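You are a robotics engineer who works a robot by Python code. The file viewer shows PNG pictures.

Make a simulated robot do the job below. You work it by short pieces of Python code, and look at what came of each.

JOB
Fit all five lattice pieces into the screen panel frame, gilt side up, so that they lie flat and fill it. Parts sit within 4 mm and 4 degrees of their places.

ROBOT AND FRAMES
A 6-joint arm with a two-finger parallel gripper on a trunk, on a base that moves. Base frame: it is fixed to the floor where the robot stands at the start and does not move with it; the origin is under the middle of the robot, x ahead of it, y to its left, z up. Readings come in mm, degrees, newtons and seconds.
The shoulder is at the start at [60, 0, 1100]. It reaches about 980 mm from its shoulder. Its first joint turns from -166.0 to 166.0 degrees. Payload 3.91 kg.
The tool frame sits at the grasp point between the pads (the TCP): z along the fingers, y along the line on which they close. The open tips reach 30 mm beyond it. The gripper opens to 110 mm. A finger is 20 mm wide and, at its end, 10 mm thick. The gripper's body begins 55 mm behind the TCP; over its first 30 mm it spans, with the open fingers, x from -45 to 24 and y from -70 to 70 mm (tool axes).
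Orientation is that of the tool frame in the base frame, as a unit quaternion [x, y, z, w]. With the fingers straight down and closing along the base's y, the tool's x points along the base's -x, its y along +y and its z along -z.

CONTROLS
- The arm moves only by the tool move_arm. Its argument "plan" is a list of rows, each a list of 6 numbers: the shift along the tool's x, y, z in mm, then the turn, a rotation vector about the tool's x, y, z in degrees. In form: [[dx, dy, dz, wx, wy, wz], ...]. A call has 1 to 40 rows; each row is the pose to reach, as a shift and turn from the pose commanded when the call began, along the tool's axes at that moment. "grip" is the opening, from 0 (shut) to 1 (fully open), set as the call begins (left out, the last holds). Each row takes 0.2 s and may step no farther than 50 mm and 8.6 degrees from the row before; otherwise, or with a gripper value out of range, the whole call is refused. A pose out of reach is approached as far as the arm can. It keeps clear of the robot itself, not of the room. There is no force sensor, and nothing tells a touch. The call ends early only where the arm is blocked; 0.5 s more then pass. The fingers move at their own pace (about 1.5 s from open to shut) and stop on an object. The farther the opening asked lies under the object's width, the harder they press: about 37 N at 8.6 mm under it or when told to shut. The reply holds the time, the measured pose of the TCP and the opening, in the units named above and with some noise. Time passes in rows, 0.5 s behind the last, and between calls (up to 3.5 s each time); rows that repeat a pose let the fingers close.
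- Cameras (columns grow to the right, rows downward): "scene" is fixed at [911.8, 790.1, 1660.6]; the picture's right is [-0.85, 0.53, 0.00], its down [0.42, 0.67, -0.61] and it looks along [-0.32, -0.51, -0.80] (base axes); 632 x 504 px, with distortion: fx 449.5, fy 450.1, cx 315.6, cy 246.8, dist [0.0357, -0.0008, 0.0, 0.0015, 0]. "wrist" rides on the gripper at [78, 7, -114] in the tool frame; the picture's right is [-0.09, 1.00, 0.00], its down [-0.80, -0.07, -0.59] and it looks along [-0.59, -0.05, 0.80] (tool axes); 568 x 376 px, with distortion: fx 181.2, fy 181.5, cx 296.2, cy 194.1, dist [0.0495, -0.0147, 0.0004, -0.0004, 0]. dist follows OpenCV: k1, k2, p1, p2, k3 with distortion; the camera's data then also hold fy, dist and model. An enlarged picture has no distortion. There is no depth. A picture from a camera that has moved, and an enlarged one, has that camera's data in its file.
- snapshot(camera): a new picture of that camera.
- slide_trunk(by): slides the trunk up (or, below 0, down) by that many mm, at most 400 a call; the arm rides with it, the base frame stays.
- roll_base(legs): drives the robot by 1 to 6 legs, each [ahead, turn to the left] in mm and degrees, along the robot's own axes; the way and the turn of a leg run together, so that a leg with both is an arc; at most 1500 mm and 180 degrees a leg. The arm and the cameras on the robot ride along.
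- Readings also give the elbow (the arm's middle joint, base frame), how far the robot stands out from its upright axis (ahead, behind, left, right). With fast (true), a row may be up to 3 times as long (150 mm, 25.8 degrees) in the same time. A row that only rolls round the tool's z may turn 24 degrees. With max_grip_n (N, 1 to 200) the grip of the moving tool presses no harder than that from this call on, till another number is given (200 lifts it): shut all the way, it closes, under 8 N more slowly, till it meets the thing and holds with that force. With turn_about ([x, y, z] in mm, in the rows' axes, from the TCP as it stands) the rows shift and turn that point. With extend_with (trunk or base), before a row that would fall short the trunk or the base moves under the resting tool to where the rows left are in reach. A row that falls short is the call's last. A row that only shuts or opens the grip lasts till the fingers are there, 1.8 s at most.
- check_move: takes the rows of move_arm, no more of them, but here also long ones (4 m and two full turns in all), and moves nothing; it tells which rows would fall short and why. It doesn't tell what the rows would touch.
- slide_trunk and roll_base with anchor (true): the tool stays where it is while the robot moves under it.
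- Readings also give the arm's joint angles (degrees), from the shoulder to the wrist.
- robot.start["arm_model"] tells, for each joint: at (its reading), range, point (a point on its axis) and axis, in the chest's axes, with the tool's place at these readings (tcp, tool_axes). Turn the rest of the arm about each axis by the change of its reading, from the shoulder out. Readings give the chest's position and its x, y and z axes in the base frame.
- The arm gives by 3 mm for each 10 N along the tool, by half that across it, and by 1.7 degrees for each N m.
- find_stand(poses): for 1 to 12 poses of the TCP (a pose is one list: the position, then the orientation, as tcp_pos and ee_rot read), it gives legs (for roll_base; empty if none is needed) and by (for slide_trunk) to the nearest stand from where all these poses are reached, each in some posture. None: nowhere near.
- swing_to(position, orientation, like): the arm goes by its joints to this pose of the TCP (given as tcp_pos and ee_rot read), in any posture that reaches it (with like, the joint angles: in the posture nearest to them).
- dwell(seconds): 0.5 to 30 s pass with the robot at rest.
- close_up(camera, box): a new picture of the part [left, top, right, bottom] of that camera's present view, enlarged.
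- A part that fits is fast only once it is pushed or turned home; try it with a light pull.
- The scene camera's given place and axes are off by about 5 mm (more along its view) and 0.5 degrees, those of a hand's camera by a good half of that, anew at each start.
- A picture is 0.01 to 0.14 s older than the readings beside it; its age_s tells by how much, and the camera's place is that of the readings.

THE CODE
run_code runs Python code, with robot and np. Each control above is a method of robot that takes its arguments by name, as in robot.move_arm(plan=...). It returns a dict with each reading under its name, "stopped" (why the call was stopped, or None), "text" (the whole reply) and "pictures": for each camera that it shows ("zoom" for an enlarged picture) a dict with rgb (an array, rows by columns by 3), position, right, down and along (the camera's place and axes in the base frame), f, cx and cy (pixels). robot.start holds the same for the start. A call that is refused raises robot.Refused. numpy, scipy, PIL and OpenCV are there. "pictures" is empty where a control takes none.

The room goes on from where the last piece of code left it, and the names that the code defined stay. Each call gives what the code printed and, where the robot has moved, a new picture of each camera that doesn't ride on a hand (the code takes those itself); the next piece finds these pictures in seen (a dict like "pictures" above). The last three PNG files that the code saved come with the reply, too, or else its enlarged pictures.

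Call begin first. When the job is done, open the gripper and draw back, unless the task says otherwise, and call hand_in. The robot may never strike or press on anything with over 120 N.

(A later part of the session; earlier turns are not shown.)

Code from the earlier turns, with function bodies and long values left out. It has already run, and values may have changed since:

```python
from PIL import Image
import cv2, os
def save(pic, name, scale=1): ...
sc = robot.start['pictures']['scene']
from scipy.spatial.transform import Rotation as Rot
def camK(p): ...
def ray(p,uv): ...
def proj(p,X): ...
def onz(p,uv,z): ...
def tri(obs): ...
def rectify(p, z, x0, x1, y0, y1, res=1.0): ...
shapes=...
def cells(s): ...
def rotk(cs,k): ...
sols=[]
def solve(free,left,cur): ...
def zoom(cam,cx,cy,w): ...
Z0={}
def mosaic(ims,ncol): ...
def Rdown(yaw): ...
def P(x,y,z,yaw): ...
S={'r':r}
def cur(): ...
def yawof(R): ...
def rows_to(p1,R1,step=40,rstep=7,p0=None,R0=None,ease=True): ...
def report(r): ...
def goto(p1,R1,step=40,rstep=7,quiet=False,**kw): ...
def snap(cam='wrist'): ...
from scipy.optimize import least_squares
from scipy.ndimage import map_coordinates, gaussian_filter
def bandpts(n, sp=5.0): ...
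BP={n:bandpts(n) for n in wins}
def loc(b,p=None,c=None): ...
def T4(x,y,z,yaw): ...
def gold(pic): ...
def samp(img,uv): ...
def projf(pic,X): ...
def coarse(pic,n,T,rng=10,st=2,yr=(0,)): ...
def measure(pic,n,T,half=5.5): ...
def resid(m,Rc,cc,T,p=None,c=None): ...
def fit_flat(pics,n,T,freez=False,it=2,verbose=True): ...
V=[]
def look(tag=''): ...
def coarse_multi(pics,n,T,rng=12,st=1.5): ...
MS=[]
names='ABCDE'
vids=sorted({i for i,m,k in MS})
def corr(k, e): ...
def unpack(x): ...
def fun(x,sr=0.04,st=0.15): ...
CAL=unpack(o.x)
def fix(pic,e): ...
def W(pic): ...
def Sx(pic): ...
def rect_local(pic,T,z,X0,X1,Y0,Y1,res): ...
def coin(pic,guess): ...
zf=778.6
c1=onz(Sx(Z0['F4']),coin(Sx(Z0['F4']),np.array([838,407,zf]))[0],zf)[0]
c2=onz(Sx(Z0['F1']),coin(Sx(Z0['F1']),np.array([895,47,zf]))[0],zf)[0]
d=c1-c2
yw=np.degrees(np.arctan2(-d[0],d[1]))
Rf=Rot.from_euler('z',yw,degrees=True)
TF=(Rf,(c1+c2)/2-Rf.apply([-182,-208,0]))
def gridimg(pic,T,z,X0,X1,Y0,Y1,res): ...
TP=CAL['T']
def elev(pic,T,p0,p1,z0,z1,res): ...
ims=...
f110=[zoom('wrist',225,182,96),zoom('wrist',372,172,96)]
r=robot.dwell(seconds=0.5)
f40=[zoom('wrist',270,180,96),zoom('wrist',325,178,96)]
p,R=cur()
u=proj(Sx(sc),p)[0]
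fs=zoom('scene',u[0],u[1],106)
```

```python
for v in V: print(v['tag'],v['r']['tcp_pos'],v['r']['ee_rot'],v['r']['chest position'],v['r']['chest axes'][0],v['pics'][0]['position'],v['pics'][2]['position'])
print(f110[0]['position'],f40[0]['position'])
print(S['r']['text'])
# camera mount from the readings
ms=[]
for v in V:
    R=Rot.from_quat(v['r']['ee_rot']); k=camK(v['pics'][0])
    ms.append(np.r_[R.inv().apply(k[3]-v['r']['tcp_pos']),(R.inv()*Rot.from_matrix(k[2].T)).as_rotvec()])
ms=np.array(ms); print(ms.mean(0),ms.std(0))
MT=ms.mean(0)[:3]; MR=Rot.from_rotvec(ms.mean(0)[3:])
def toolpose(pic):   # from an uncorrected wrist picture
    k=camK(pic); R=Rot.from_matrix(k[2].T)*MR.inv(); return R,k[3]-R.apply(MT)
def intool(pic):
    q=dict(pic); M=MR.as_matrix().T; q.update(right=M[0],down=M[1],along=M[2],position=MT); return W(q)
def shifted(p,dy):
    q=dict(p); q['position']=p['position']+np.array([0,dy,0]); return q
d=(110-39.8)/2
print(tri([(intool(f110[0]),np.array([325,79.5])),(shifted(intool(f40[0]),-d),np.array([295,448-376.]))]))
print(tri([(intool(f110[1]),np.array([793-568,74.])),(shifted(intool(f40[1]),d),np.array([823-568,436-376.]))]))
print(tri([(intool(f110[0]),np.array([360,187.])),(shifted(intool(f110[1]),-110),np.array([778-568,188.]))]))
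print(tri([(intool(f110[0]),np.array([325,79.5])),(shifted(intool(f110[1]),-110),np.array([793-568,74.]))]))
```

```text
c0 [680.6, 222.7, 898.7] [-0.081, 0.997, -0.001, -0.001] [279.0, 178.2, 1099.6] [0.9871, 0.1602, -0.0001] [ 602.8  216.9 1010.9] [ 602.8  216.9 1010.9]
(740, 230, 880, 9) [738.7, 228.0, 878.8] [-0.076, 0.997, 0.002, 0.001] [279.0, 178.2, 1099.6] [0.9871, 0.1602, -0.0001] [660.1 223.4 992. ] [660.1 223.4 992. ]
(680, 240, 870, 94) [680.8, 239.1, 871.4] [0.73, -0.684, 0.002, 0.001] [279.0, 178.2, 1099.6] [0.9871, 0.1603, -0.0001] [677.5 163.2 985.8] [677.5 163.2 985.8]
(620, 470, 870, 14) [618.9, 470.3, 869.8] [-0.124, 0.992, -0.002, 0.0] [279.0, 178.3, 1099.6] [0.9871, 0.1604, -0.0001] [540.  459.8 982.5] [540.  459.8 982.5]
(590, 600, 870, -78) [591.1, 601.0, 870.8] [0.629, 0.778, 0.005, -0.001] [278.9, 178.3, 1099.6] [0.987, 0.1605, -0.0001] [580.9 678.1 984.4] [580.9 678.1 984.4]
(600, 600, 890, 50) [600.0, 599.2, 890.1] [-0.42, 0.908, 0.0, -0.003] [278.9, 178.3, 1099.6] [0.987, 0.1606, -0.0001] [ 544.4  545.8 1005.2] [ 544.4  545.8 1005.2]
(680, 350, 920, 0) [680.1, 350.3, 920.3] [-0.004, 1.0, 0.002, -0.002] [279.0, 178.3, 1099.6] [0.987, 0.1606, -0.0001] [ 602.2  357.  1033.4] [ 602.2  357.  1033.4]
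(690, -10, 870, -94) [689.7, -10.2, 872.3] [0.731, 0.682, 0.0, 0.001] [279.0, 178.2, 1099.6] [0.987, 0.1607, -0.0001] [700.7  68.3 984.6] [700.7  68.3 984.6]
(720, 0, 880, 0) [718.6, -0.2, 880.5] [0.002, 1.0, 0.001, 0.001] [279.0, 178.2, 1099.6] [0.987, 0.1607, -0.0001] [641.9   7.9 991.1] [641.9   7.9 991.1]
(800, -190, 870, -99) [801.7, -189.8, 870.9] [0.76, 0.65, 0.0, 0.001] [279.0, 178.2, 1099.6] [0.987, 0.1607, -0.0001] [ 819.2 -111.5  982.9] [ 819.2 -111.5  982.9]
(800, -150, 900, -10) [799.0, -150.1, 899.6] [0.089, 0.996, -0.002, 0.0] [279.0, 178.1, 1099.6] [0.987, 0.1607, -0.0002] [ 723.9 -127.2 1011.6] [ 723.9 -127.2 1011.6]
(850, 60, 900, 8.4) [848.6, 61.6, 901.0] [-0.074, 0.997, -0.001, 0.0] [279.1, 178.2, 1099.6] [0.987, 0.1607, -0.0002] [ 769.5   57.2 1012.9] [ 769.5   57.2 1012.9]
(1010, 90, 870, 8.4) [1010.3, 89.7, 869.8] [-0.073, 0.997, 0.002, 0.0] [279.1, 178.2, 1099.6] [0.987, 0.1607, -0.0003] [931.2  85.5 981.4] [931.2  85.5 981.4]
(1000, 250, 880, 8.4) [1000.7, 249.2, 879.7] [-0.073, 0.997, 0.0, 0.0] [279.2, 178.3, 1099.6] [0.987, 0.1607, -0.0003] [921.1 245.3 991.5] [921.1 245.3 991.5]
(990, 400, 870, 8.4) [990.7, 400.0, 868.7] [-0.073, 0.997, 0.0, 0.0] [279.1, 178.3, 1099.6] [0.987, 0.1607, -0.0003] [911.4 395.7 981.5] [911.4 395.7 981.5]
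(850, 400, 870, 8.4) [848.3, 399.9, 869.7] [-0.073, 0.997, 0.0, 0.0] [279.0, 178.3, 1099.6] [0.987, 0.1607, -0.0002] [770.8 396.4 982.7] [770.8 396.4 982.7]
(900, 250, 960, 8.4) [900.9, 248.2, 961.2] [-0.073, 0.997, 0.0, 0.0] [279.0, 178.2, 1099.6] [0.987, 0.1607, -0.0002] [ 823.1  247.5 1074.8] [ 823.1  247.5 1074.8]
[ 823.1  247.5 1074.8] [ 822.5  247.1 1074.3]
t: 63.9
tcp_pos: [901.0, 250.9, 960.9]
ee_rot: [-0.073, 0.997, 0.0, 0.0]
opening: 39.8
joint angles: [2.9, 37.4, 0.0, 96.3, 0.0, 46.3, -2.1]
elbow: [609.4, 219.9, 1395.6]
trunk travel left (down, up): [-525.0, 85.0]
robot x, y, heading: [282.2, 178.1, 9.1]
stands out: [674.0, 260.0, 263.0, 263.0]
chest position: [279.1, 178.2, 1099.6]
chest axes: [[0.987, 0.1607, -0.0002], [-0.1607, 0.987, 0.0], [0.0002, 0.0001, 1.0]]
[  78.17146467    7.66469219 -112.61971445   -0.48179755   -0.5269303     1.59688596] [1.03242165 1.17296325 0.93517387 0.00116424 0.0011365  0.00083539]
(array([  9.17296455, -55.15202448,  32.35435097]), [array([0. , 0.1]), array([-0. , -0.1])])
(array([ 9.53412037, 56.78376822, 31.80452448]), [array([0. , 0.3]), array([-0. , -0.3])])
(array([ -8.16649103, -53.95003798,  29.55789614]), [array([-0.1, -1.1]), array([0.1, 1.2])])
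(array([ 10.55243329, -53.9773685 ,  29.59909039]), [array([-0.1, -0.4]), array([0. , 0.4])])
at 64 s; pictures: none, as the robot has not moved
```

```python
# frame edge samples: gridX, gridY (mm), normal (out of the red body), kind 0 inner wall,1 outer wall,2 block
def fr_samples(sp=4):
    o=[]
    for Y in np.arange(-6,-411,-sp): o.append((0,Y,-1,0,0))
    for Y in np.arange(-58,-359,-sp): o.append((-208,Y,1,0,0))
    for X in np.arange(-6,-151,-sp): o+= [(X,0,0,-1,0),(X,-416,0,1,0)]
    for Y in np.arange(14,-431,-sp): o+= [(0,Y,1,0,1),(-208,Y,-1,0,1)]
    for X in np.arange(14,-223,-sp): o+= [(X,0,0,1,1),(X,-416,0,-1,1)]
    for s in np.arange(6,48,sp/2): o+= [(-156,-s,1,0,2),(-156,-416+s,1,0,2),(-208+s,-52,0,-1,2),(-208+s,-364,0,1,2)]
    return np.array(o,float)
FS=fr_samples()
FP=dict(ci=0.3,co=21.3,cb=0.5,h=15.,H=18.,rho=0.7)
def red(pic):
    if '_r' not in pic:
        im=np.asarray(pic['rgb']).astype(float)
        pic['_r']=gaussian_filter(im[...,0]-1.15*im[...,1],0.6); pic['_c']=[gaussian_filter(im[...,k],0.6) for k in range(3)]
    return pic['_r']
def fr_geom(b,bot,F):
    kind=b[:,4].astype(int); off=np.array([-F['ci'],F['co'],-F['cb']])[kind]
    z=np.where(bot,np.where(kind==1,-F['H'],-F['h']),0.)
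    return np.c_[b[:,:2]+b[:,2:4]*off[:,None],z]
def fr_measure(pic,T,half=3.5,F=None,mask=None):
    F=F or FP; R,t=T; K,d,Rc,cc=camK(pic); o=R.inv().apply(cc-t)
    b=FS; P0=fr_geom(b,np.zeros(len(b),bool),F)
    side=((o-P0)[:,:2]*b[:,2:4]).sum(1); bot=side>0
    L=fr_geom(b,bot,F); N=np.c_[b[:,2:4],np.zeros(len(b))]; s=np.arange(-half,half+.01,0.1)
    uv=projf(pic,R.apply((L[:,None]+s[None,:,None]*N[:,None]).reshape(-1,3))+t).reshape(len(b),len(s),2)
    v=samp(red(pic),uv); col=np.stack([samp(c,uv[:,[0,-8,-1]]) for c in pic['_c']],-1)
    idx=[];obs=[]
    for i in range(len(b)):
        y=v[i]
        if np.isnan(y).any(): continue
        if mask is not None and mask(L[i],o): continue
        ci_=col[i,0]
        if not(ci_[0]>1.45*ci_[1] and ci_[1]-ci_[2]<25): continue
        ok=all(c[0]<1.33*c[1] and c[0]>c[2] and c[1]>25 for c in col[i,1:])
        if not ok: continue
        lo=np.median(y[-8:]); hi=np.median(y[:12])
        if hi-lo<15: continue
        k=np.where(y>(hi+lo)/2)[0].max()
        if k<10 or k>len(s)-10: continue
        hi=np.median(y[max(0,k-14):k-5]); th=(hi+lo)/2
        if hi-lo<12: continue
        k=np.where(y>th)[0].max()
        if k>=len(s)-2: continue
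        m=k+(y[k]-th)/(y[k]-y[k+1]); idx.append(i)
        obs.append([np.interp(m,np.arange(len(s)),uv[i,:,0]),np.interp(m,np.arange(len(s)),uv[i,:,1])])
    if len(idx)<3: return None
    nrm=cv2.undistortPoints(np.array(obs).reshape(-1,1,2),K,d).reshape(-1,2)
    return dict(b=b[idx],bot=bot[idx],v=np.c_[nrm,np.ones(len(nrm))],uv=np.array(obs))
def fr_resid(m,Rc,cc,T,F=None):
    F=F or FP; R,t=T; M=R.as_matrix(); v=m['v']@Rc@M; o=(cc-t)@M; L=fr_geom(m['b'],m['bot'],F)
    X=o+v*((L[:,2]-o[2])/v[:,2])[:,None]; n=m['b'][:,2:4]
    tn=np.abs((v[:,:2]*n).sum(1)/v[:,2]); sec=np.sqrt(1+tn*tn)
    return (((X-L)[:,:2]*n).sum(1)+F['rho']*(1+tn-sec))/sec
TF=(TF[0],np.array([TF[1][0],TF[1][1]-0.5,777.7]))
fv=[5,7,10,11,12,13,14,15,16]
def collectF(pv):
    FM=[]
    for i in fv:
        for p in V[i]['pics']:
            m=fr_measure(fix(p,CAL['w']+pv.get(i,np.zeros(6))),TF)
            if m: FM.append((i,m,camK(p)))
    for k in ['F1','F2','F3','F4','FA']:
        m=fr_measure(Sx(Z0[k]),TF)
        if m: FM.append((-1,m,camK(Z0[k])))
    return FM
keys=list(FP)
def unF(x):
    F=dict(zip(keys,x[4:10])); return T4(*x[:4]),F,{i:x[10+6*j:16+6*j] for j,i in enumerate(fv)}
def funF(x):
    T,F,pv=unF(x); out=[]
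    for i,m,k in FM:
        Rc,cc=corr(k,CAL['s'] if i<0 else CAL['w']+pv[i]); out.append(fr_resid(m,Rc,cc,T,F)/0.3)
    pr=[(pv[i]-CAL['v'][i])/[.02,.02,.02,.1,.1,.1] if i in CAL['v'] else pv[i]/[.06,.06,.06,.5,.5,.5] for i in fv]
    return np.r_[np.concatenate(out),np.concatenate(pr),(F['rho']-.7)/.3]
pv=dict(CAL['v'])
x=np.r_[TF[1],yw,[FP[k] for k in keys],np.concatenate([pv.get(i,np.zeros(6)) for i in fv])]
for it in range(2):
    FM=collectF(pv); o=least_squares(funF,x,loss='cauchy',x_scale='jac'); x=o.x; TF,FP,pv=unF(x)
    print(x[:4].round(2),{k:round(v,2) for k,v in FP.items()})
for i in fv: print(i,pv[i].round(2))
for i,m,k in FM:
    Rc,cc=corr(k,CAL['s'] if i<0 else CAL['w']+pv[i]); e=fr_resid(m,Rc,cc,TF)
    key=[tuple(q) for q in np.c_[m['b'][:,2:5],m['bot']].astype(int).tolist()]
    print(i,len(e),{q:round(float(np.median(e[[kk==q for kk in key]])),2) for q in sorted(set(key))})
```

```text
[1014.04  460.81  776.54    8.96] {'ci': np.float64(0.72), 'co': np.float64(22.42), 'cb': np.float64(0.78), 'h': np.float64(15.35), 'H': np.float64(17.82), 'rho': np.float64(0.2)}
[1014.05  460.76  776.45    8.96] {'ci': np.float64(0.74), 'co': np.float64(22.46), 'cb': np.float64(0.79), 'h': np.float64(15.34), 'H': np.float64(18.04), 'rho': np.float64(0.15)}
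5 [ 0.02  0.07 -0.01  0.15 -0.96  0.56]
7 [ 0.06 -0.23  0.23  0.08 -0.39 -0.1 ]
10 [ 0.05 -0.16 -0.07 -0.07 -0.11 -0.69]
11 [-0.13  0.19 -0.05 -1.03  0.23  1.71]
12 [-0.02 -0.08 -0.04 -1.06  0.43  0.65]
13 [-0.22 -0.14 -0.09  0.17 -0.14  0.64]
14 [-0.01  0.1  -0.01  0.    0.97  0.63]
15 [ 3.93 -0.22 -0.19  1.12 13.8   2.38]
16 [-0.16  0.06 -0.07 -1.36 -2.41  0.53]
5 38 {(0, -1, 2, 0): 0.05, (0, 1, 1, 1): 0.31, (1, 0, 0, 0): 0.0}
7 51 {(0, -1, 1, 0): -0.04, (0, 1, 0, 1): -0.27, (0, 1, 2, 1): -1.6, (1, 0, 0, 0): -0.55, (1, 0, 2, 0): 0.09}
10 77 {(0, -1, 1, 1): 0.01, (0, 1, 0, 0): -0.26, (0, 1, 2, 0): 0.03, (1, 0, 0, 0): -0.07, (1, 0, 2, 0): 0.08}
11 48 {(0, -1, 1, 0): 0.02, (0, 1, 0, 1): -0.06, (1, 0, 2, 0): 0.21}
11 157 {(0, -1, 0, 1): 0.11, (0, -1, 2, 1): -0.09, (0, 1, 1, 0): -0.04, (0, 1, 2, 1): -0.02, (1, 0, 0, 0): -0.01, (1, 0, 2, 0): 0.06}
11 58 {(0, -1, 1, 0): -0.16, (0, 1, 2, 1): -0.06, (1, 0, 0, 0): -0.13}
12 101 {(0, -1, 1, 0): 0.05, (0, 1, 0, 1): -0.0, (0, 1, 2, 1): -0.04, (1, 0, 2, 1): -0.01}
12 46 {(1, 0, 1, 0): -0.01}
12 42 {(0, -1, 1, 0): -0.09, (0, 1, 0, 1): 0.08}
13 135 {(0, -1, 1, 0): 0.02, (0, 1, 0, 1): 0.01, (0, 1, 2, 1): -0.06, (1, 0, 1, 0): -0.03, (1, 0, 2, 1): 0.06}
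13 106 {(0, -1, 0, 1): -0.15, (0, 1, 1, 0): -0.05, (1, 0, 1, 0): -0.03}
14 65 {(0, -1, 1, 0): 0.01, (0, 1, 0, 1): 0.06, (1, 0, 1, 0): -0.02}
14 75 {(0, -1, 0, 1): 0.01, (0, 1, 1, 0): -0.03, (1, 0, 1, 0): 0.08}
14 39 {(0, -1, 0, 1): -0.04, (0, 1, 1, 0): 0.01}
15 194 {(-1, 0, 1, 1): -0.06, (0, -1, 1, 0): 0.49, (0, -1, 2, 0): 0.33, (1, 0, 0, 0): -0.03, (1, 0, 2, 0): -0.19}
15 70 {(-1, 0, 1, 1): -0.17, (0, -1, 0, 1): -0.56, (0, 1, 1, 0): 0.55, (1, 0, 2, 0): -0.16}
15 110 {(-1, 0, 1, 1): -0.04, (0, -1, 0, 1): -1.71, (0, -1, 2, 0): 0.17, (0, 1, 1, 0): 0.91, (1, 0, 0, 0): 0.34, (1, 0, 2, 0): -0.26}
16 211 {(-1, 0, 1, 0): 0.13, (0, -1, 1, 0): -0.0, (0, 1, 0, 1): 0.1, (0, 1, 2, 1): -0.13, (1, 0, 0, 0): 0.16, (1, 0, 2, 0): -0.01}
16 205 {(-1, 0, 0, 1): 1.21, (-1, 0, 1, 0): 0.23, (0, -1, 0, 1): 0.01, (0, -1, 2, 1): -0.14, (0, 1, 1, 0): -0.08, (1, 0, 0, 0): 0.17, (1, 0, 2, 0): 0.07}
16 40 {(1, 0, 0, 0): 0.04}
-1 177 {(-1, 0, 1, 0): -0.05, (0, -1, 1, 0): -0.39, (0, 1, 0, 1): 0.35, (0, 1, 2, 1): -0.03, (1, 0, 0, 1): -0.04, (1, 0, 2, 1): -0.29}
-1 118 {(-1, 0, 0, 1): -0.13, (0, -1, 1, 0): -0.44, (0, 1, 0, 1): 0.42, (1, 0, 1, 0): -0.57}
-1 115 {(-1, 0, 0, 1): -0.19, (0, -1, 0, 0): -0.08, (0, 1, 1, 1): 0.08, (1, 0, 1, 0): -0.31}
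-1 116 {(-1, 0, 1, 0): -0.01, (0, -1, 0, 0): -0.14, (0, -1, 2, 0): 0.05, (0, 1, 1, 1): 0.14, (1, 0, 0, 1): 0.03, (1, 0, 2, 1): -0.23}
-1 598 {(-1, 0, 0, 1): -0.31, (-1, 0, 1, 0): 0.3, (0, -1, 0, 0): 0.51, (0, -1, 1, 0): 0.29, (0, -1, 2, 0): 0.67, (0, 1, 0, 1): 0.01, (0, 1, 1, 1): -0.18, (0, 1, 2, 1): -0.31, (1, 0, 0, 1): 0.32, (1, 0, 1, 0): -0.1, (1, 0, 2, 1): 0.17}
at 64 s; pictures: none, as the robot has not moved
```

```python
def rob(e,c=1.5): return np.sign(e)*c*np.sqrt(np.log1p((e/c)**2))
def fr_resid(m,Rc,cc,T,F=None):
    F=F or FP; R,t=T; M=R.as_matrix(); v=m['v']@Rc@M; o=(cc-t)@M; L=fr_geom(m['b'],m['bot'],F)
    lam=(L[:,2]-o[2])/v[:,2]; X=o+v*lam[:,None]; n=m['b'][:,2:4]
    tn=np.abs((v[:,:2]*n).sum(1)/v[:,2]); sec=np.sqrt(1+tn*tn)
    return (((X-L)[:,:2]*n).sum(1)+F['rho']*(1+tn-sec))/sec-F['beta']*lam/m['f']-F['bb']*m['bot']
_fm=fr_measure
def fr_measure(pic,T,**kw):
    m=_fm(pic,T,**kw)
    if m: m['f']=pic['f']
    return m
FP=dict(ci=0.4,co=22,cb=0.5,h=15.,H=18.,rho=0.5,beta=0.,bb=0.); keys=list(FP)
def unF(x):
    F=dict(zip(keys,x[4:12])); return T4(*x[:4]),F,{i:x[12+6*j:18+6*j] for j,i in enumerate(fv)}
def funF(x):
    T,F,pv=unF(x); out=[]
    for i,m,k in FM:
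        Rc,cc=corr(k,CAL['s'] if i<0 else CAL['w']+pv[i]); out.append(0.4*rob(fr_resid(m,Rc,cc,T,F)/0.15))
    pr=[(pv[i]-CAL['v'][i])/[.01,.01,.01,.05,.05,.05] if i in CAL['v'] else pv[i]/[.06,.06,.06,.5,.5,.5] for i in fv]
    return np.r_[np.concatenate(out),np.concatenate(pr),(F['rho']-.6)/.2]
pv=dict(CAL['v']); TF=T4(1014,461,777.3,8.96)
x=np.r_[TF[1],8.96,[FP[k] for k in keys],np.concatenate([pv.get(i,np.zeros(6)) for i in fv])]
for it in range(2):
    FM=collectF(pv); o=least_squares(funF,x,x_scale='jac'); x=o.x; TF,FP,pv=unF(x)
    print(x[:4].round(2),{k:round(float(v),2) for k,v in FP.items()})
for i in fv: print(i,pv[i].round(2))
for i,m,k in FM:
    Rc,cc=corr(k,CAL['s'] if i<0 else CAL['w']+pv[i]); e=fr_resid(m,Rc,cc,TF)
    key=[tuple(q) for q in np.c_[m['b'][:,2:5],m['bot']].astype(int).tolist()]
    print(i,len(e),{q:round(float(np.median(e[[kk==q for kk in key]])),2) for q in sorted(set(key))})
```

```text
[1013.99  461.17  776.9     8.94] {'ci': 0.59, 'co': 22.12, 'cb': 0.59, 'h': 15.63, 'H': 18.47, 'rho': 0.51, 'beta': 0.39, 'bb': -0.42}
[1013.99  461.17  776.86    8.94] {'ci': 0.61, 'co': 22.09, 'cb': 0.64, 'h': 15.51, 'H': 18.54, 'rho': 0.44, 'beta': 0.42, 'bb': -0.36}
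5 [ 0.01  0.05 -0.02  0.13 -0.93  0.51]
7 [ 0.06 -0.    0.04  0.1  -0.37 -0.09]
10 [ 0.04 -0.01 -0.07 -0.07 -0.08 -0.72]
11 [-0.15  0.03  0.02  0.27  0.36  0.45]
12 [-0.04 -0.05 -0.01 -0.73  0.26  0.44]
13 [-0.14 -0.1  -0.05  0.15  0.24  0.44]
14 [-0.06  0.03 -0.01  0.66  0.81  0.49]
15 [ 0.07  0.06  0.02 -0.07 -0.86 -0.06]
16 [-0.03  0.   -0.06 -0.53 -1.4   0.55]
5 35 {(0, -1, 2, 0): -0.01, (0, 1, 1, 1): 0.67, (1, 0, 0, 0): -0.35}
7 52 {(0, -1, 1, 0): -0.24, (0, 1, 0, 1): 0.46, (0, 1, 2, 1): -1.25, (1, 0, 0, 0): -0.42, (1, 0, 2, 0): 0.29}
10 77 {(0, -1, 1, 1): 0.12, (0, 1, 0, 0): -0.22, (0, 1, 2, 0): 0.05, (1, 0, 0, 0): -0.18, (1, 0, 2, 0): 0.0}
11 49 {(0, -1, 1, 0): 0.14, (0, 1, 0, 1): -0.14, (1, 0, 2, 0): -0.06}
11 158 {(0, -1, 0, 1): -0.07, (0, -1, 2, 1): -0.37, (0, 1, 1, 0): 0.06, (0, 1, 2, 1): 0.04, (1, 0, 0, 0): -0.11, (1, 0, 2, 0): 0.17}
11 59 {(-1, 0, 1, 1): 0.22, (0, -1, 1, 0): 0.11, (0, 1, 2, 1): 0.14, (1, 0, 0, 0): -0.28}
12 100 {(0, -1, 1, 0): 0.05, (0, 1, 0, 1): 0.11, (0, 1, 2, 1): -0.0, (1, 0, 2, 1): -0.0}
12 47 {(1, 0, 1, 0): -0.01}
12 42 {(0, -1, 1, 0): 0.02, (0, 1, 0, 1): 0.33}
13 135 {(0, -1, 1, 0): 0.0, (0, 1, 0, 1): 0.07, (0, 1, 2, 1): -0.12, (1, 0, 1, 0): -0.14, (1, 0, 2, 1): 0.11}
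13 107 {(0, -1, 0, 1): -0.01, (0, 1, 1, 0): 0.07, (1, 0, 1, 0): 0.01}
14 66 {(0, -1, 1, 0): 0.02, (0, 1, 0, 1): 0.11, (1, 0, 1, 0): -0.04}
14 75 {(0, -1, 0, 1): 0.16, (0, 1, 1, 0): 0.05, (1, 0, 1, 0): 0.09}
14 40 {(0, -1, 0, 1): 0.19, (0, 1, 1, 0): 0.17}
15 200 {(-1, 0, 1, 1): -1.25, (0, -1, 1, 0): 0.07, (0, -1, 2, 0): 0.07, (1, 0, 0, 0): -0.19, (1, 0, 2, 0): -0.06}
15 74 {(-1, 0, 1, 1): -1.33, (0, -1, 0, 1): -0.28, (0, 1, 1, 0): -0.07, (1, 0, 2, 0): -0.08}
15 113 {(-1, 0, 1, 1): -1.2, (0, -1, 0, 1): -1.18, (0, -1, 2, 0): 0.04, (0, 1, 1, 0): 0.12, (1, 0, 0, 0): 0.24, (1, 0, 2, 0): -0.08}
16 209 {(-1, 0, 1, 0): -0.04, (0, -1, 1, 0): -0.03, (0, 1, 0, 1): -0.03, (0, 1, 2, 1): -0.22, (1, 0, 0, 0): -0.01, (1, 0, 2, 0): -0.24}
16 204 {(-1, 0, 0, 1): 1.16, (-1, 0, 1, 0): 0.05, (0, -1, 0, 1): -0.01, (0, -1, 2, 1): -0.24, (0, 1, 1, 0): -0.02, (1, 0, 0, 0): 0.06, (1, 0, 2, 0): -0.03}
16 40 {(1, 0, 0, 0): 0.03}
-1 172 {(-1, 0, 1, 0): -0.0, (0, -1, 1, 0): -0.09, (0, 1, 0, 1): 0.38, (0, 1, 2, 1): -0.04, (1, 0, 0, 1): 0.22, (1, 0, 2, 1): -0.07}
-1 117 {(-1, 0, 0, 1): -0.14, (0, -1, 1, 0): -0.17, (0, 1, 0, 1): 0.46, (1, 0, 1, 0): -0.26}
-1 114 {(-1, 0, 0, 1): -0.1, (0, -1, 0, 0): 0.02, (0, 1, 1, 1): 0.31, (1, 0, 1, 0): -0.07}
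-1 117 {(-1, 0, 1, 0): 0.16, (0, -1, 0, 0): -0.04, (0, -1, 2, 0): 0.12, (0, 1, 1, 1): 0.33, (1, 0, 0, 1): 0.23, (1, 0, 2, 1): -0.09}
-1 589 {(-1, 0, 0, 1): -0.51, (-1, 0, 1, 0): 0.09, (0, -1, 0, 0): 0.35, (0, -1, 1, 0): 0.22, (0, -1, 2, 0): 0.45, (0, 1, 0, 1): -0.22, (0, 1, 1, 1): -0.2, (0, 1, 2, 1): -0.65, (1, 0, 0, 1): 0.26, (1, 0, 1, 0): -0.09, (1, 0, 2, 1): 0.08}
at 64 s; pictures: none, as the robot has not moved
```

```python
def camK(p):
    K=np.array([[p['f'],0,p['cx']-0.5],[0,p.get('fy',p['f']),p['cy']-0.5],[0,0,1.]])
    d=np.array(p.get('dist',np.zeros(5)),float)
    R=np.array([p['right'],p['down'],p['along']],float)
    U,_,Vt=np.linalg.svd(R); R=U@Vt
    return K,d,R,np.array(p['position'],float)
seenpairs=sorted({(i,m['n']) for i,m,k in MS}); MS=[]
for i,n in seenpairs:
    for p in V[i]['pics']:
        m=measure(fix(p,CAL['w']+CAL['v'][i]),n,CAL['T'][n])
        if m: MS.append((i,m,camK(p)))
MSs=[(measure(Sx(Z0[n]),n,CAL['T'][n]),camK(Z0[n])) for n in 'ABCDE']
def fun(x,sr=0.05,st=0.5):
    d=unpack(x); out=[]
    for i,m,k in MS:
        Rc,cc=corr(k,d['w']+d['v'][i]); out.append(0.5*rob(resid(m,Rc,cc,d['T'][m['n']],d['p'],d['c'])/0.06))
    for m,k in MSs:
        Rc,cc=corr(k,d['s']); out.append(0.5*rob(resid(m,Rc,cc,d['T'][m['n']],d['p'],d['c'])/0.06))
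    pr=np.r_[d['w']/[.3,.3,.3,3,3,3],d['s']/[.5,.5,.5,5,5,10],d['tl']/0.1,(d['z']-774.2)/0.05,(d['p']-52)/0.005,np.concatenate([d['v'][i]/[sr,sr,sr,st,st,st] for i in vids])]
    return np.r_[np.concatenate(out),pr]
x0=np.r_[CAL['w'],CAL['s'],52,6.745,774.2,0,0,np.concatenate([np.r_[CAL['T'][n][1][:2],CAL['T'][n][0].as_euler('zyx',degrees=True)[0]] for n in names]),np.concatenate([CAL['v'][i] for i in vids])]
o=least_squares(fun,x0,x_scale='jac'); CAL=unpack(o.x); TP=dict(CAL['T'])
for k in ['w','s','p','c','z','tl']: print(k,np.round(CAL[k],3))
for n in names: print(n,CAL['T'][n][1].round(2),CAL['T'][n][0].as_euler('zyx',degrees=True).round(2))
for i in vids: print(i,CAL['v'][i].round(3))
nn=sum(len(m['b']) for i,m,k in MS); ns=sum(len(m['b']) for m,k in MSs)
print('rms',np.sqrt(np.mean(o.fun[:nn]**2))*.12,np.sqrt(np.mean(o.fun[nn:nn+ns]**2))*.12)
def fr_measure(pic,T,**kw):
    m=_fm(pic,T,**kw)
    if not m: return None
    K,d,Rc,cc=camK(pic); v=m['v']@Rc@T[0].as_matrix(); tn=np.abs((v[:,:2]*m['b'][:,2:4]).sum(1)/v[:,2])
    keep=~(m['bot']&(tn<0.2))
    if keep.sum()<3: return None
    m={k:a[keep] for k,a in m.items()}; m['f']=pic['f']; return m
pv=dict(CAL['v'])
x=np.r_[TF[1],8.96,[FP[k] for k in keys],np.concatenate([pv.get(i,np.zeros(6)) for i in fv])]
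for it in range(2):
    FM=collectF(pv); o=least_squares(funF,x,x_scale='jac'); x=o.x; TF,FP,pv=unF(x)
    print(x[:4].round(2),{k:round(float(v),2) for k,v in FP.items()})
for i in fv: print(i,pv[i].round(2))
for i,m,k in FM:
    Rc,cc=corr(k,CAL['s'] if i<0 else CAL['w']+pv[i]); e=fr_resid(m,Rc,cc,TF)
    key=[tuple(q) for q in np.c_[m['b'][:,2:5],m['bot']].astype(int).tolist()]
    print(i,len(e),{q:round(float(np.median(e[[kk==q for kk in key]])),2) for q in sorted(set(key))})
```

```text
w [ 0.05   0.273  0.177 -1.405  0.607 -0.779]
s [ 0.258 -0.24  -0.251 -1.279  5.092  3.967]
p 52.0
c 6.745
z 774.2
tl [0.012 0.03 ]
A [ 896.13 -167.5   774.01] [-8.96  0.03  0.01]
B [791.37  87.45 774.12] [-3.69  0.03  0.01]
C [673.57 306.03 774.23] [4.94 0.03 0.01]
D [666.33 552.39 774.28] [14.24  0.03  0.01]
E [651.49 692.37 774.32] [11.9   0.03  0.01]
0 [ 0.011  0.003  0.015  0.057 -0.427 -1.114]
1 [-0.031 -0.014  0.04  -0.042  0.506  0.241]
2 [ 0.028  0.062 -0.077 -0.541 -0.766  0.981]
3 [ 0.004  0.01   0.016 -0.267  0.709  0.236]
4 [-0.016 -0.031 -0.003 -0.484  0.281 -0.147]
5 [-0.005  0.043 -0.034  0.278 -0.934  0.77 ]
6 [-0.062  0.045 -0.047  0.081  0.337 -0.122]
7 [ 0.034 -0.039  0.036  0.266 -0.495 -0.168]
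8 [ 0.039 -0.073  0.078  0.204 -0.32  -1.135]
9 [ 0.024 -0.014  0.02   0.195  0.623  0.368]
10 [ 0.071 -0.005 -0.068 -0.17   0.04  -0.654]
11 [-0.095  0.02   0.029  0.384  0.463  0.724]
rms 0.041227116694635454 0.02845978974728757
[1013.98  461.24  776.88    8.93] {'ci': 0.48, 'co': 22.18, 'cb': 0.53, 'h': 15.5, 'H': 19.0, 'rho': 0.59, 'beta': 0.3, 'bb': -0.25}
[1013.98  461.24  776.9     8.93] {'ci': 0.5, 'co': 22.16, 'cb': 0.55, 'h': 15.38, 'H': 18.81, 'rho': 0.61, 'beta': 0.32, 'bb': -0.14}
5 [-0.01  0.04 -0.04  0.28 -0.92  0.77]
7 [ 0.03 -0.04  0.04  0.26 -0.48 -0.15]
10 [ 0.07 -0.01 -0.07 -0.17  0.04 -0.65]
11 [-0.1   0.03  0.02  0.41  0.49  0.74]
12 [-0.03 -0.05  0.01 -0.6   0.07  0.25]
13 [-0.14 -0.06 -0.06  0.05  0.12  0.66]
14 [-0.05  0.06  0.01  0.5   0.7   0.48]
15 [ 0.04  0.07  0.02 -0.01 -0.98  0.21]
16 [-0.03  0.   -0.06 -0.56 -1.5   0.81]
5 35 {(0, -1, 2, 0): 0.03, (0, 1, 1, 1): 0.62, (1, 0, 0, 0): -0.14}
7 45 {(0, -1, 1, 0): -0.07, (0, 1, 0, 1): 0.08, (1, 0, 0, 0): -0.37, (1, 0, 2, 0): 0.33}
10 76 {(0, -1, 1, 1): -0.01, (0, 1, 0, 0): -0.28, (0, 1, 2, 0): -0.01, (1, 0, 0, 0): -0.07, (1, 0, 2, 0): 0.15}
11 48 {(0, -1, 1, 0): 0.06, (0, 1, 0, 1): -0.17, (1, 0, 2, 0): 0.05}
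11 138 {(0, -1, 0, 1): 0.1, (0, -1, 2, 1): -0.27, (0, 1, 1, 0): -0.07, (1, 0, 0, 0): -0.01, (1, 0, 2, 0): 0.27}
11 39 {(-1, 0, 1, 1): -0.0, (0, -1, 1, 0): 0.1, (1, 0, 0, 0): -0.35}
12 66 {(0, -1, 1, 0): 0.03, (0, 1, 0, 1): 0.06}
12 46 {(1, 0, 1, 0): -0.01}
12 42 {(0, -1, 1, 0): 0.04, (0, 1, 0, 1): 0.15}
13 113 {(0, -1, 1, 0): -0.01, (0, 1, 0, 1): 0.09, (0, 1, 2, 1): -0.23, (1, 0, 1, 0): -0.02}
13 107 {(0, -1, 0, 1): 0.0, (0, 1, 1, 0): 0.03, (1, 0, 1, 0): 0.0}
14 66 {(0, -1, 1, 0): 0.02, (0, 1, 0, 1): 0.09, (1, 0, 1, 0): -0.02}
14 77 {(0, -1, 0, 1): 0.01, (0, 1, 1, 0): 0.02, (1, 0, 1, 0): 0.07}
14 40 {(0, -1, 0, 1): 0.1, (0, 1, 1, 0): 0.02}
15 122 {(0, -1, 1, 0): 0.02, (0, -1, 2, 0): -0.02, (1, 0, 0, 0): -0.08, (1, 0, 2, 0): 0.15}
15 47 {(0, 1, 1, 0): -0.01, (1, 0, 2, 0): 0.02}
15 83 {(0, -1, 2, 0): 0.05, (0, 1, 1, 0): 0.01, (1, 0, 0, 0): 0.19, (1, 0, 2, 0): -0.12}
16 210 {(-1, 0, 0, 1): 0.78, (-1, 0, 1, 0): -0.07, (0, -1, 1, 0): -0.01, (0, 1, 0, 1): 0.03, (0, 1, 2, 1): -0.2, (1, 0, 0, 0): 0.02, (1, 0, 2, 0): -0.12}
16 205 {(-1, 0, 0, 1): 1.11, (-1, 0, 1, 0): 0.02, (0, -1, 0, 1): -0.03, (0, -1, 2, 1): -0.3, (0, 1, 1, 0): -0.04, (1, 0, 0, 0): 0.05, (1, 0, 2, 0): 0.03}
16 40 {(1, 0, 0, 0): -0.13}
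-1 112 {(-1, 0, 1, 0): -0.15, (0, -1, 1, 0): 0.02, (0, 1, 0, 1): 0.24, (0, 1, 2, 1): -0.16}
-1 85 {(0, -1, 1, 0): -0.09, (0, 1, 0, 1): 0.32, (1, 0, 1, 0): -0.08}
-1 83 {(0, -1, 0, 0): -0.01, (0, 1, 1, 1): 0.04, (1, 0, 1, 0): 0.08}
-1 79 {(-1, 0, 1, 0): 0.01, (0, -1, 0, 0): -0.06, (0, -1, 2, 0): 0.15, (0, 1, 1, 1): 0.03}
-1 387 {(-1, 0, 1, 0): 0.07, (0, -1, 0, 0): 0.0, (0, -1, 1, 0): -0.04, (0, -1, 2, 0): 0.15, (0, 1, 0, 1): 0.16, (0, 1, 1, 1): -0.03, (0, 1, 2, 1): -0.24, (1, 0, 1, 0): 0.04}
at 64 s; pictures: none, as the robot has not moved
```

```python
def mul(A,B): return (A[0]*B[0],A[0].apply(B[1])+A[1])
def inv(A): return (A[0].inv(),-A[0].inv().apply(A[1]))
def pert(T,x,c=np.zeros(3)):   # turn (deg) about local point c, shift in local axes
    R=Rot.from_rotvec(np.radians(x[:3])); return mul(T,(R,np.array(x[3:6])+c-R.apply(c)))
GR={'A':(-104,-26,-90),'B':(-104,-130,-90),'E':(-104,-78,-90),'C':(-52,-78,90),'D':(-78,-104,0)}
GZ=19.5
def grasp_in_piece(n,dz=0):
    X,Y,a=GR[n]; return (Rdown(a),np.array([X,Y,GZ+dz])-Rdown(a).apply([0,0.8,0]))
sol=sols[0]; GOAL={}
def cen(cs): return np.array([[-(r+.5)*52,-(c+.5)*52,0] for r,c in cs]).mean(0)
for n,(k,pl) in sol.items():
    R=Rot.from_euler('z',90*k,degrees=True); GOAL[n]=(R,cen(pl)-R.apply(cen(cells(shapes[n])))+[0,0,0.3])
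    chk={(int(round(-q[0]/52-.5)),int(round(-q[1]/52-.5))) for q in [R.apply(cen([c]))+GOAL[n][1] for c in cells(shapes[n])]}
    Tt=mul(TF,mul(GOAL[n],grasp_in_piece(n))); Tg=mul(TP[n],grasp_in_piece(n))
    print(n,chk==set(pl),'pick',Tg[1].round(1),round(yawof(Tg[0]),1),'place',Tt[1].round(1),round(yawof(Tt[0]),1))
def wpics(): return [zoom('wrist',150,100,300),zoom('wrist',430,100,276),zoom('wrist',296,120,200)]
def at(pic_t,T):   # tool-frame picture placed in the world by tool pose T
    q=dict(pic_t); K,d,Rc,cc=camK(pic_t); M=T[0].apply(Rc); q.update(right=M[0],down=M[1],along=M[2],position=T[0].apply(cc)+T[1]); return q
def prep(pics):
    for p in pics: gold(p); red(p)
    return [intool(p) for p in pics]
def fit6(pt,n,T,it=3,search=True):
    c0=loc(BP[n]).mean(0)
    if search:
        best=(-1,T)
        for a in np.arange(-4,4.1,1):
            for b in np.arange(-4,4.1,1):
                T2=pert(T,[0,0,0,a,b,0]); X=T2[0].apply(loc(BP[n]))+T2[1]
                s=sum(np.nan_to_num(np.clip(samp(gold(p),projf(p,X))-25,0,None)).sum() for p in pt)
                if s>best[0]: best=(s,T2)
        T=best[1]
    for _ in range(it):
        ms=[(measure(p,n,T),camK(p)) for p in pt]; ms=[(m,k) for m,k in ms if m]
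        f=lambda x: np.r_[rob(np.concatenate([resid(m,k[2],k[3],pert(T,x,c0)) for m,k in ms])/0.08),x/[3,3,3,10,10,10]]
        o=least_squares(f,np.zeros(6)); T=pert(T,o.x,c0)
    return T,len(o.fun)-6,np.sqrt(np.mean(o.fun[:-6]**2))*0.08
def err_tool(Tnow,Tgoal):
    D=mul(inv(Tnow),Tgoal); return np.r_[D[1],np.degrees(D[0].as_rotvec())]
def rel(d,step=15,hold=1,quiet=False,**kw):
    d=np.array(d,float); n=max(1,int(np.ceil(max(np.linalg.norm(d[:3])/step,np.linalg.norm(d[3:])/5))))
    s=np.arange(1,n+1)/n
    if n>=2: ss=np.r_[0.5,np.ones(n-1),0.35,0.15]; s=np.cumsum(ss)/ss.sum()
    r=robot.move_arm(plan=[[float(a) for a in d*t] for t in list(s)+[1]*hold],**kw); S['r']=r
    if not quiet or r['stopped']: report(r)
    return r
def see_piece(n,show=True):
    pics=wpics(); pt=prep(pics); Tr=toolpose(pics[0])
    Tp,cnt,rms=fit6(pt,n,mul(inv(Tr),TP[n])); Tt=mul(TP[n],inv(Tp))
    e=err_tool(Tt,mul(TP[n],grasp_in_piece(n)))
    print(n,'n',cnt,'rms %.3f'%rms,'to grasp',e.round(2),'reading-vision',err_tool(Tt,Tr).round(2))
    if show: Image.fromarray(mosaic([p['rgb'] for p in pics],2)).save('m1.png')
    return e,Tp
Tg=mul(TP['A'],grasp_in_piece('A',45))
goto(Tg[1]+[0,0,50],Tg[0],grip=38/110); goto(Tg[1],Tg[0],step=25)
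e,Tp=see_piece('A')
```

```text
D True pick [616.5 431.6 793.8] 14.2 place [953.2 345.6 796.7] 8.9
E True pick [565.  594.4 793.8] -78.1 place [1012.6  302.3  796.7] 8.9
B True pick [678.4 -35.5 793.7] -93.7 place [1044.9   96.8  796.7] 8.9
C True pick [629.3 223.9 793.7] 94.9 place [934.1 132.1 796.7] 8.9
A True pick [ 788.6 -176.9  793.6] -99.0 place [858.5 278.1 796.7] 8.9
t 68.0 p [ 790.7 -178.9  888.7] yaw -98.44 tilt [-0.06  0.25] open 38.5 J [48.3, 45.8, 0.0, 93.9, 0.2, 40.6, 59.3] chz 1099.6  
t 69.4 p [ 787.8 -175.6  839. ] yaw -99.49 tilt [ 0.05 -0.41] open 38.5 J [48.1, 50.6, 0.0, 94.0, -0.6, 35.1, 61.1] chz 1099.7  
Traceback (most recent call last):
  File "code25", line 56, in <module>
    e,Tp=see_piece('A')
         ~~~~~~~~~^^^^^
  File "code25", line 49, in see_piece
    Tp,cnt,rms=fit6(pt,n,mul(inv(Tr),TP[n])); Tt=mul(TP[n],inv(Tp))
               ~~~~^^^^^^^^^^^^^^^^^^^^^^^^^
  File "code25", line 36, in fit6
    o=least_squares(f,np.zeros(6)); T=pert(T,o.x,c0)
  File "code25", line 35, in <lambda>
    f=lambda x: np.r_[rob(np.concatenate([resid(m,k[2],k[3],pert(T,x,c0)) for m,k in ms])/0.08),x/[3,3,3,10,10,10]]
                          ~~~~~~~~~~~~~~^^^^^^^^^^^^^^^^^^^^^^^^^^^^^^^^^^^^^^^^^^^^^^^^^
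ValueError: need at least one array to concatenate
at 70 s; pictures: scene, 126_zoom.png, 127_zoom.png, 128_zoom.png
```

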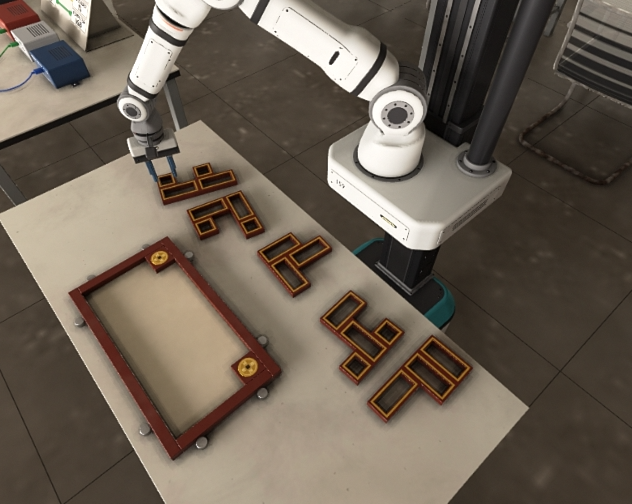

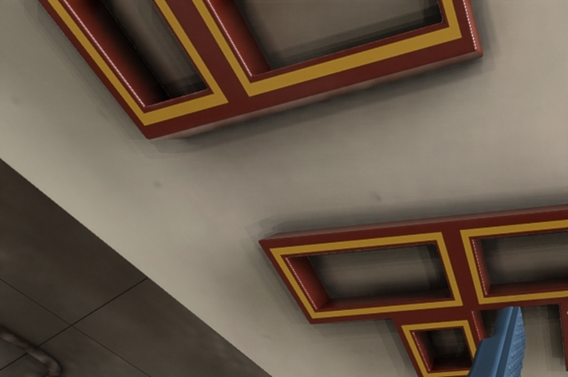

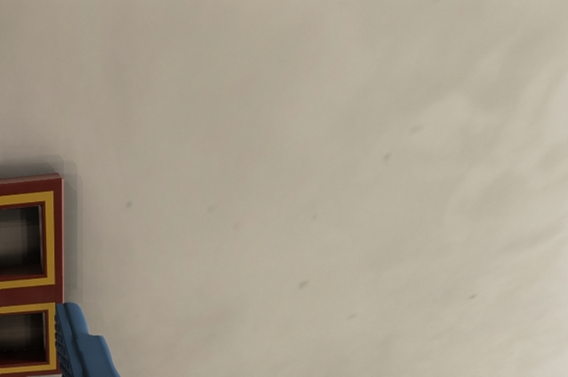

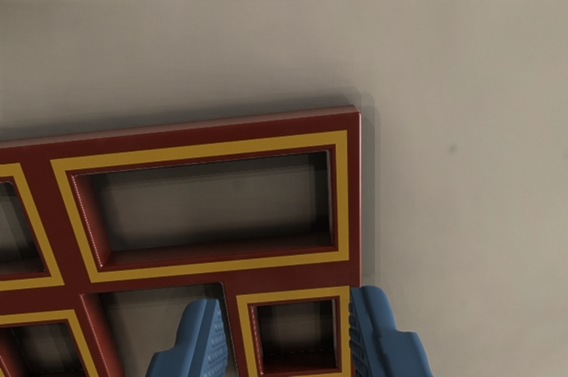

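```python
S['r']=robot.dwell(seconds=1.0); report(S['r'])
def piece_center(n,T=None):
    T=T or TP[n]; return T[0].apply(cen(cells(shapes[n])))+T[1]
def scene_piece(n,T=None,rng=4,yr=(0,),w=126):
    T=T or TP[n]; u=proj(Sx(sc),piece_center(n,T))[0]; z=Sx(zoom('scene',u[0],u[1],w))
    T2=coarse(z,n,T,rng,1 if rng<10 else 2,yr); T2=fit_flat([z],n,T2,verbose=False)
    print(n,'moved',(piece_center(n,T2)-piece_center(n,T)).round(2),'yaw',T2[0].as_euler('zyx',degrees=True)[0].round(2),'was',T[0].as_euler('zyx',degrees=True)[0].round(2))
    return T2,z
for n in 'BCDE': scene_piece(n)
TA0=TP['A']
TA,z=scene_piece('A',(TA0[0],TA0[1]+[-75,25,0]),30,np.arange(-10,10.1,2))
save(z,'m1.png',2); print(piece_center('A',TA)-piece_center('A',TA0))
def scene_frame(held=None):
    zs=[Sx(zoom('scene',cx,cy,106)) for cx,cy in [(160,262),(95,295),(175,430),(250,370)]]
    ms=[(fr_measure(z,TF),camK(z)) for z in zs]; ms=[(m,k) for m,k in ms if m]
    c0=np.array([-104,-208,0.])
    f=lambda x: rob(np.concatenate([fr_resid(m,k[2],k[3],pert(TF,[0,0,x[2],x[0],x[1],0],c0)) for m,k in ms])/0.15)
    o=least_squares(f,np.zeros(3)); print('frame shift',o.x.round(2),len(o.fun)); return zs
zs=scene_frame()
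```

```text
t 70.7 p [ 787.7 -175.7  838.7] yaw -99.49 tilt [ 0.05 -0.41] open 38.5 J [48.1, 50.6, 0.0, 94.1, -0.6, 35.1, 61.1] chz 1099.6  
B moved [-0.06 -0.07 -0.03] yaw -3.67 was -3.69
C moved [ 0.01  0.06 -0.01] yaw 4.95 was 4.94
D moved [-0.02 -0.   -0.02] yaw 14.26 was 14.24
E moved [-0.03 -0.02 -0.04] yaw 11.9 was 11.9
A moved [ 2.55 13.96 -0.05] yaw -9.35 was -8.96
[-72.45025256  38.96003306  -0.04728109]
frame shift [0.07 0.03 0.01] 370
at 71 s; pictures: scene, m1.png
```

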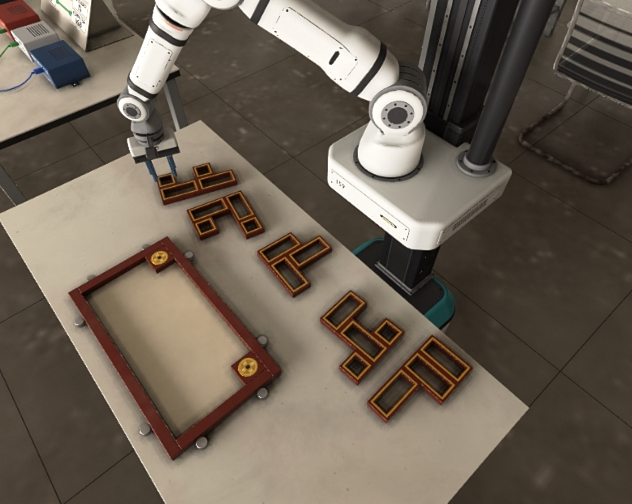

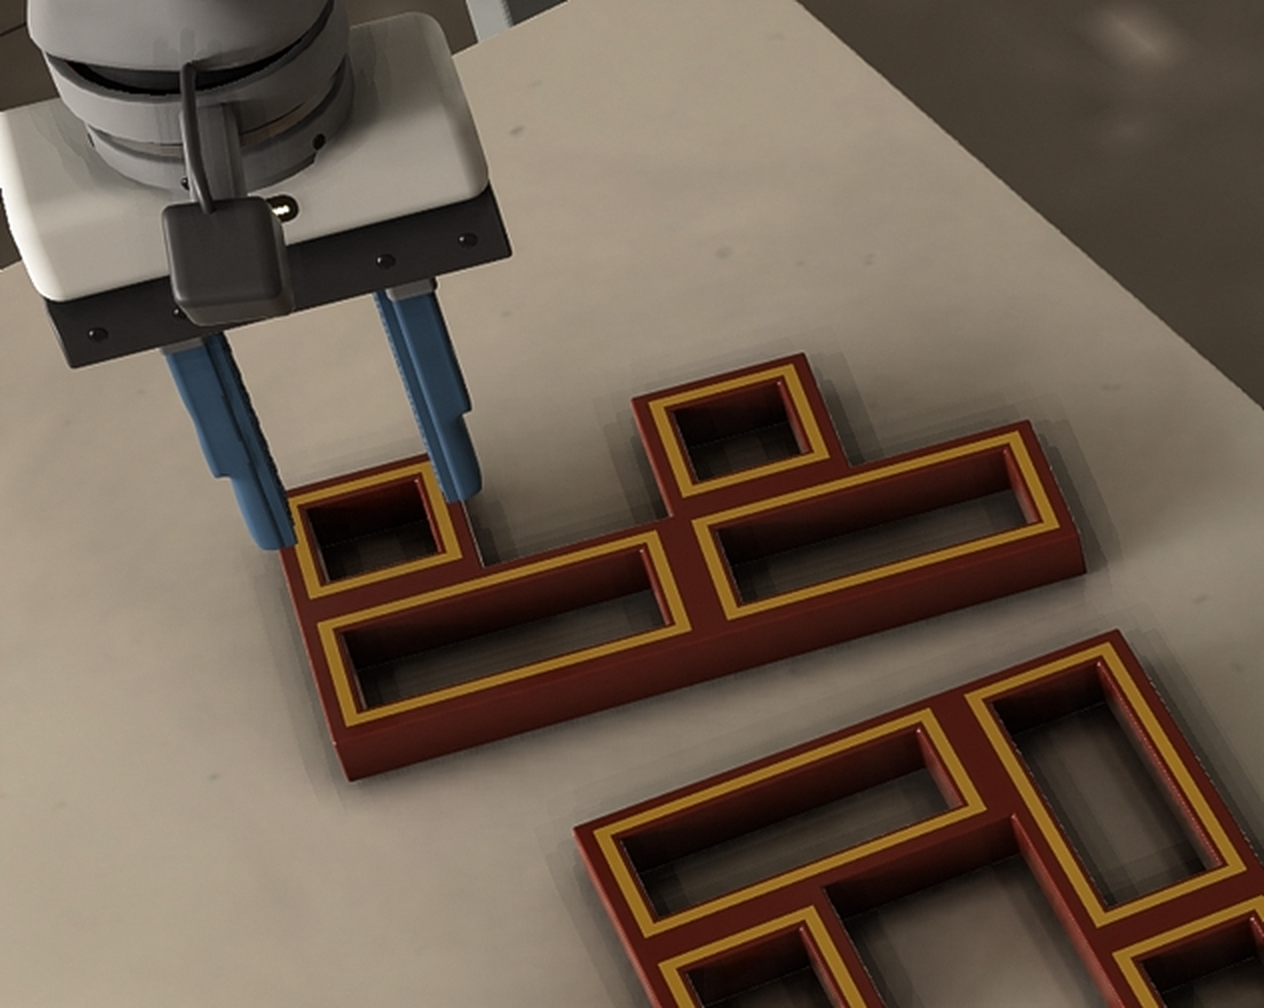

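```python
TP['A']=TA
Tg=mul(TP['A'],grasp_in_piece('A',40))
goto(Tg[1],Tg[0],step=25)
e,Tp=see_piece('A')
```

```text
t 72.1 p [ 715.8 -138.8  833.7] yaw -99.08 tilt [0.03 0.32] open 38.5 J [50.2, 44.7, 0.0, 110.1, 0.3, 25.4, 57.8] chz 1099.7  
A n 183 rms 0.053 to grasp [ 0.82  1.51 40.47 -0.05 -0.22  0.38] reading-vision [ 0.79 -0.63 -0.71 -0.03 -0.01  0.03]
at 72 s; pictures: scene, m1.png
```

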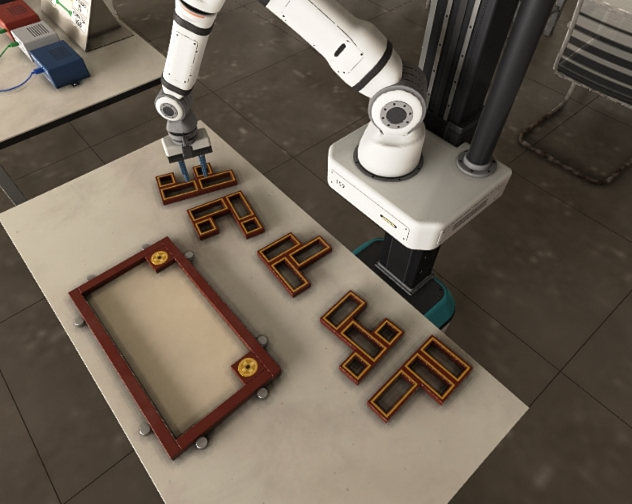

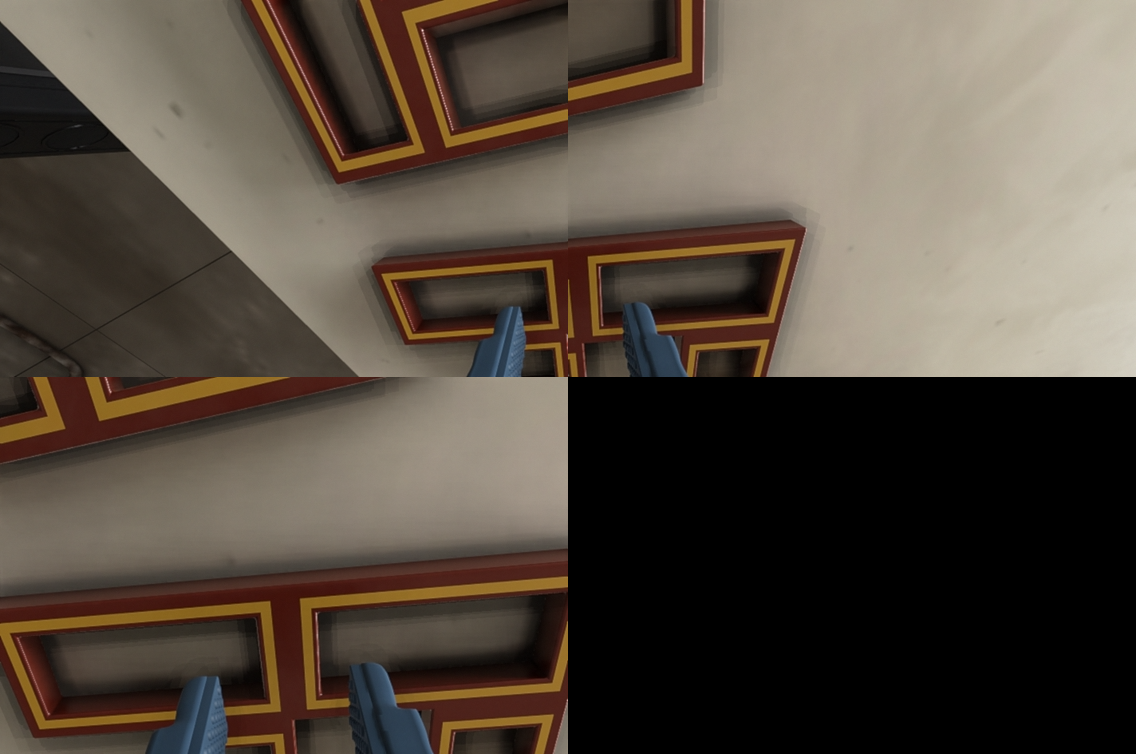

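```python
def wpics(): return [zoom('wrist',160,108,320),zoom('wrist',420,115,296),zoom('wrist',296,148,200)]
rel(e-[0,0,19,0,0,0]); e,Tp=see_piece('A')
if np.abs(e[:2]).max()<2:
    rel(e-[0,0,2,0,0,0],step=8); e,Tp=see_piece('A')
p,R=cur(); u=proj(Sx(sc),p)[0]; save(zoom('scene',u[0],u[1],106),'m2.png',2)
```

```text
t 73.3 p [ 718.5 -137.8  811.7] yaw -99.49 tilt [-0.15  0.17] open 38.5 J [49.9, 47.5, 0.0, 109.3, 0.3, 23.4, 58.5] chz 1099.6  
A n 200 rms 0.044 to grasp [-1.05  0.02 18.78 -0.08 -0.24 -0.1 ] reading-vision [-0.93  0.86 -1.92 -0.05 -0.11  0.06]
t 74.6 p [ 716.1 -138.4  795.5] yaw -99.66 tilt [ 0.21 -0.42] open 38.5 J [49.8, 49.4, 0.0, 109.1, -0.8, 21.2, 59.7] chz 1099.6  
A n 163 rms 0.045 to grasp [ 0.16  0.13  2.63  0.18  0.41 -0.12] reading-vision [ 0.67  0.36 -0.92 -0.09  0.03  0.03]
at 75 s; pictures: scene, m1.png, m2.png
```

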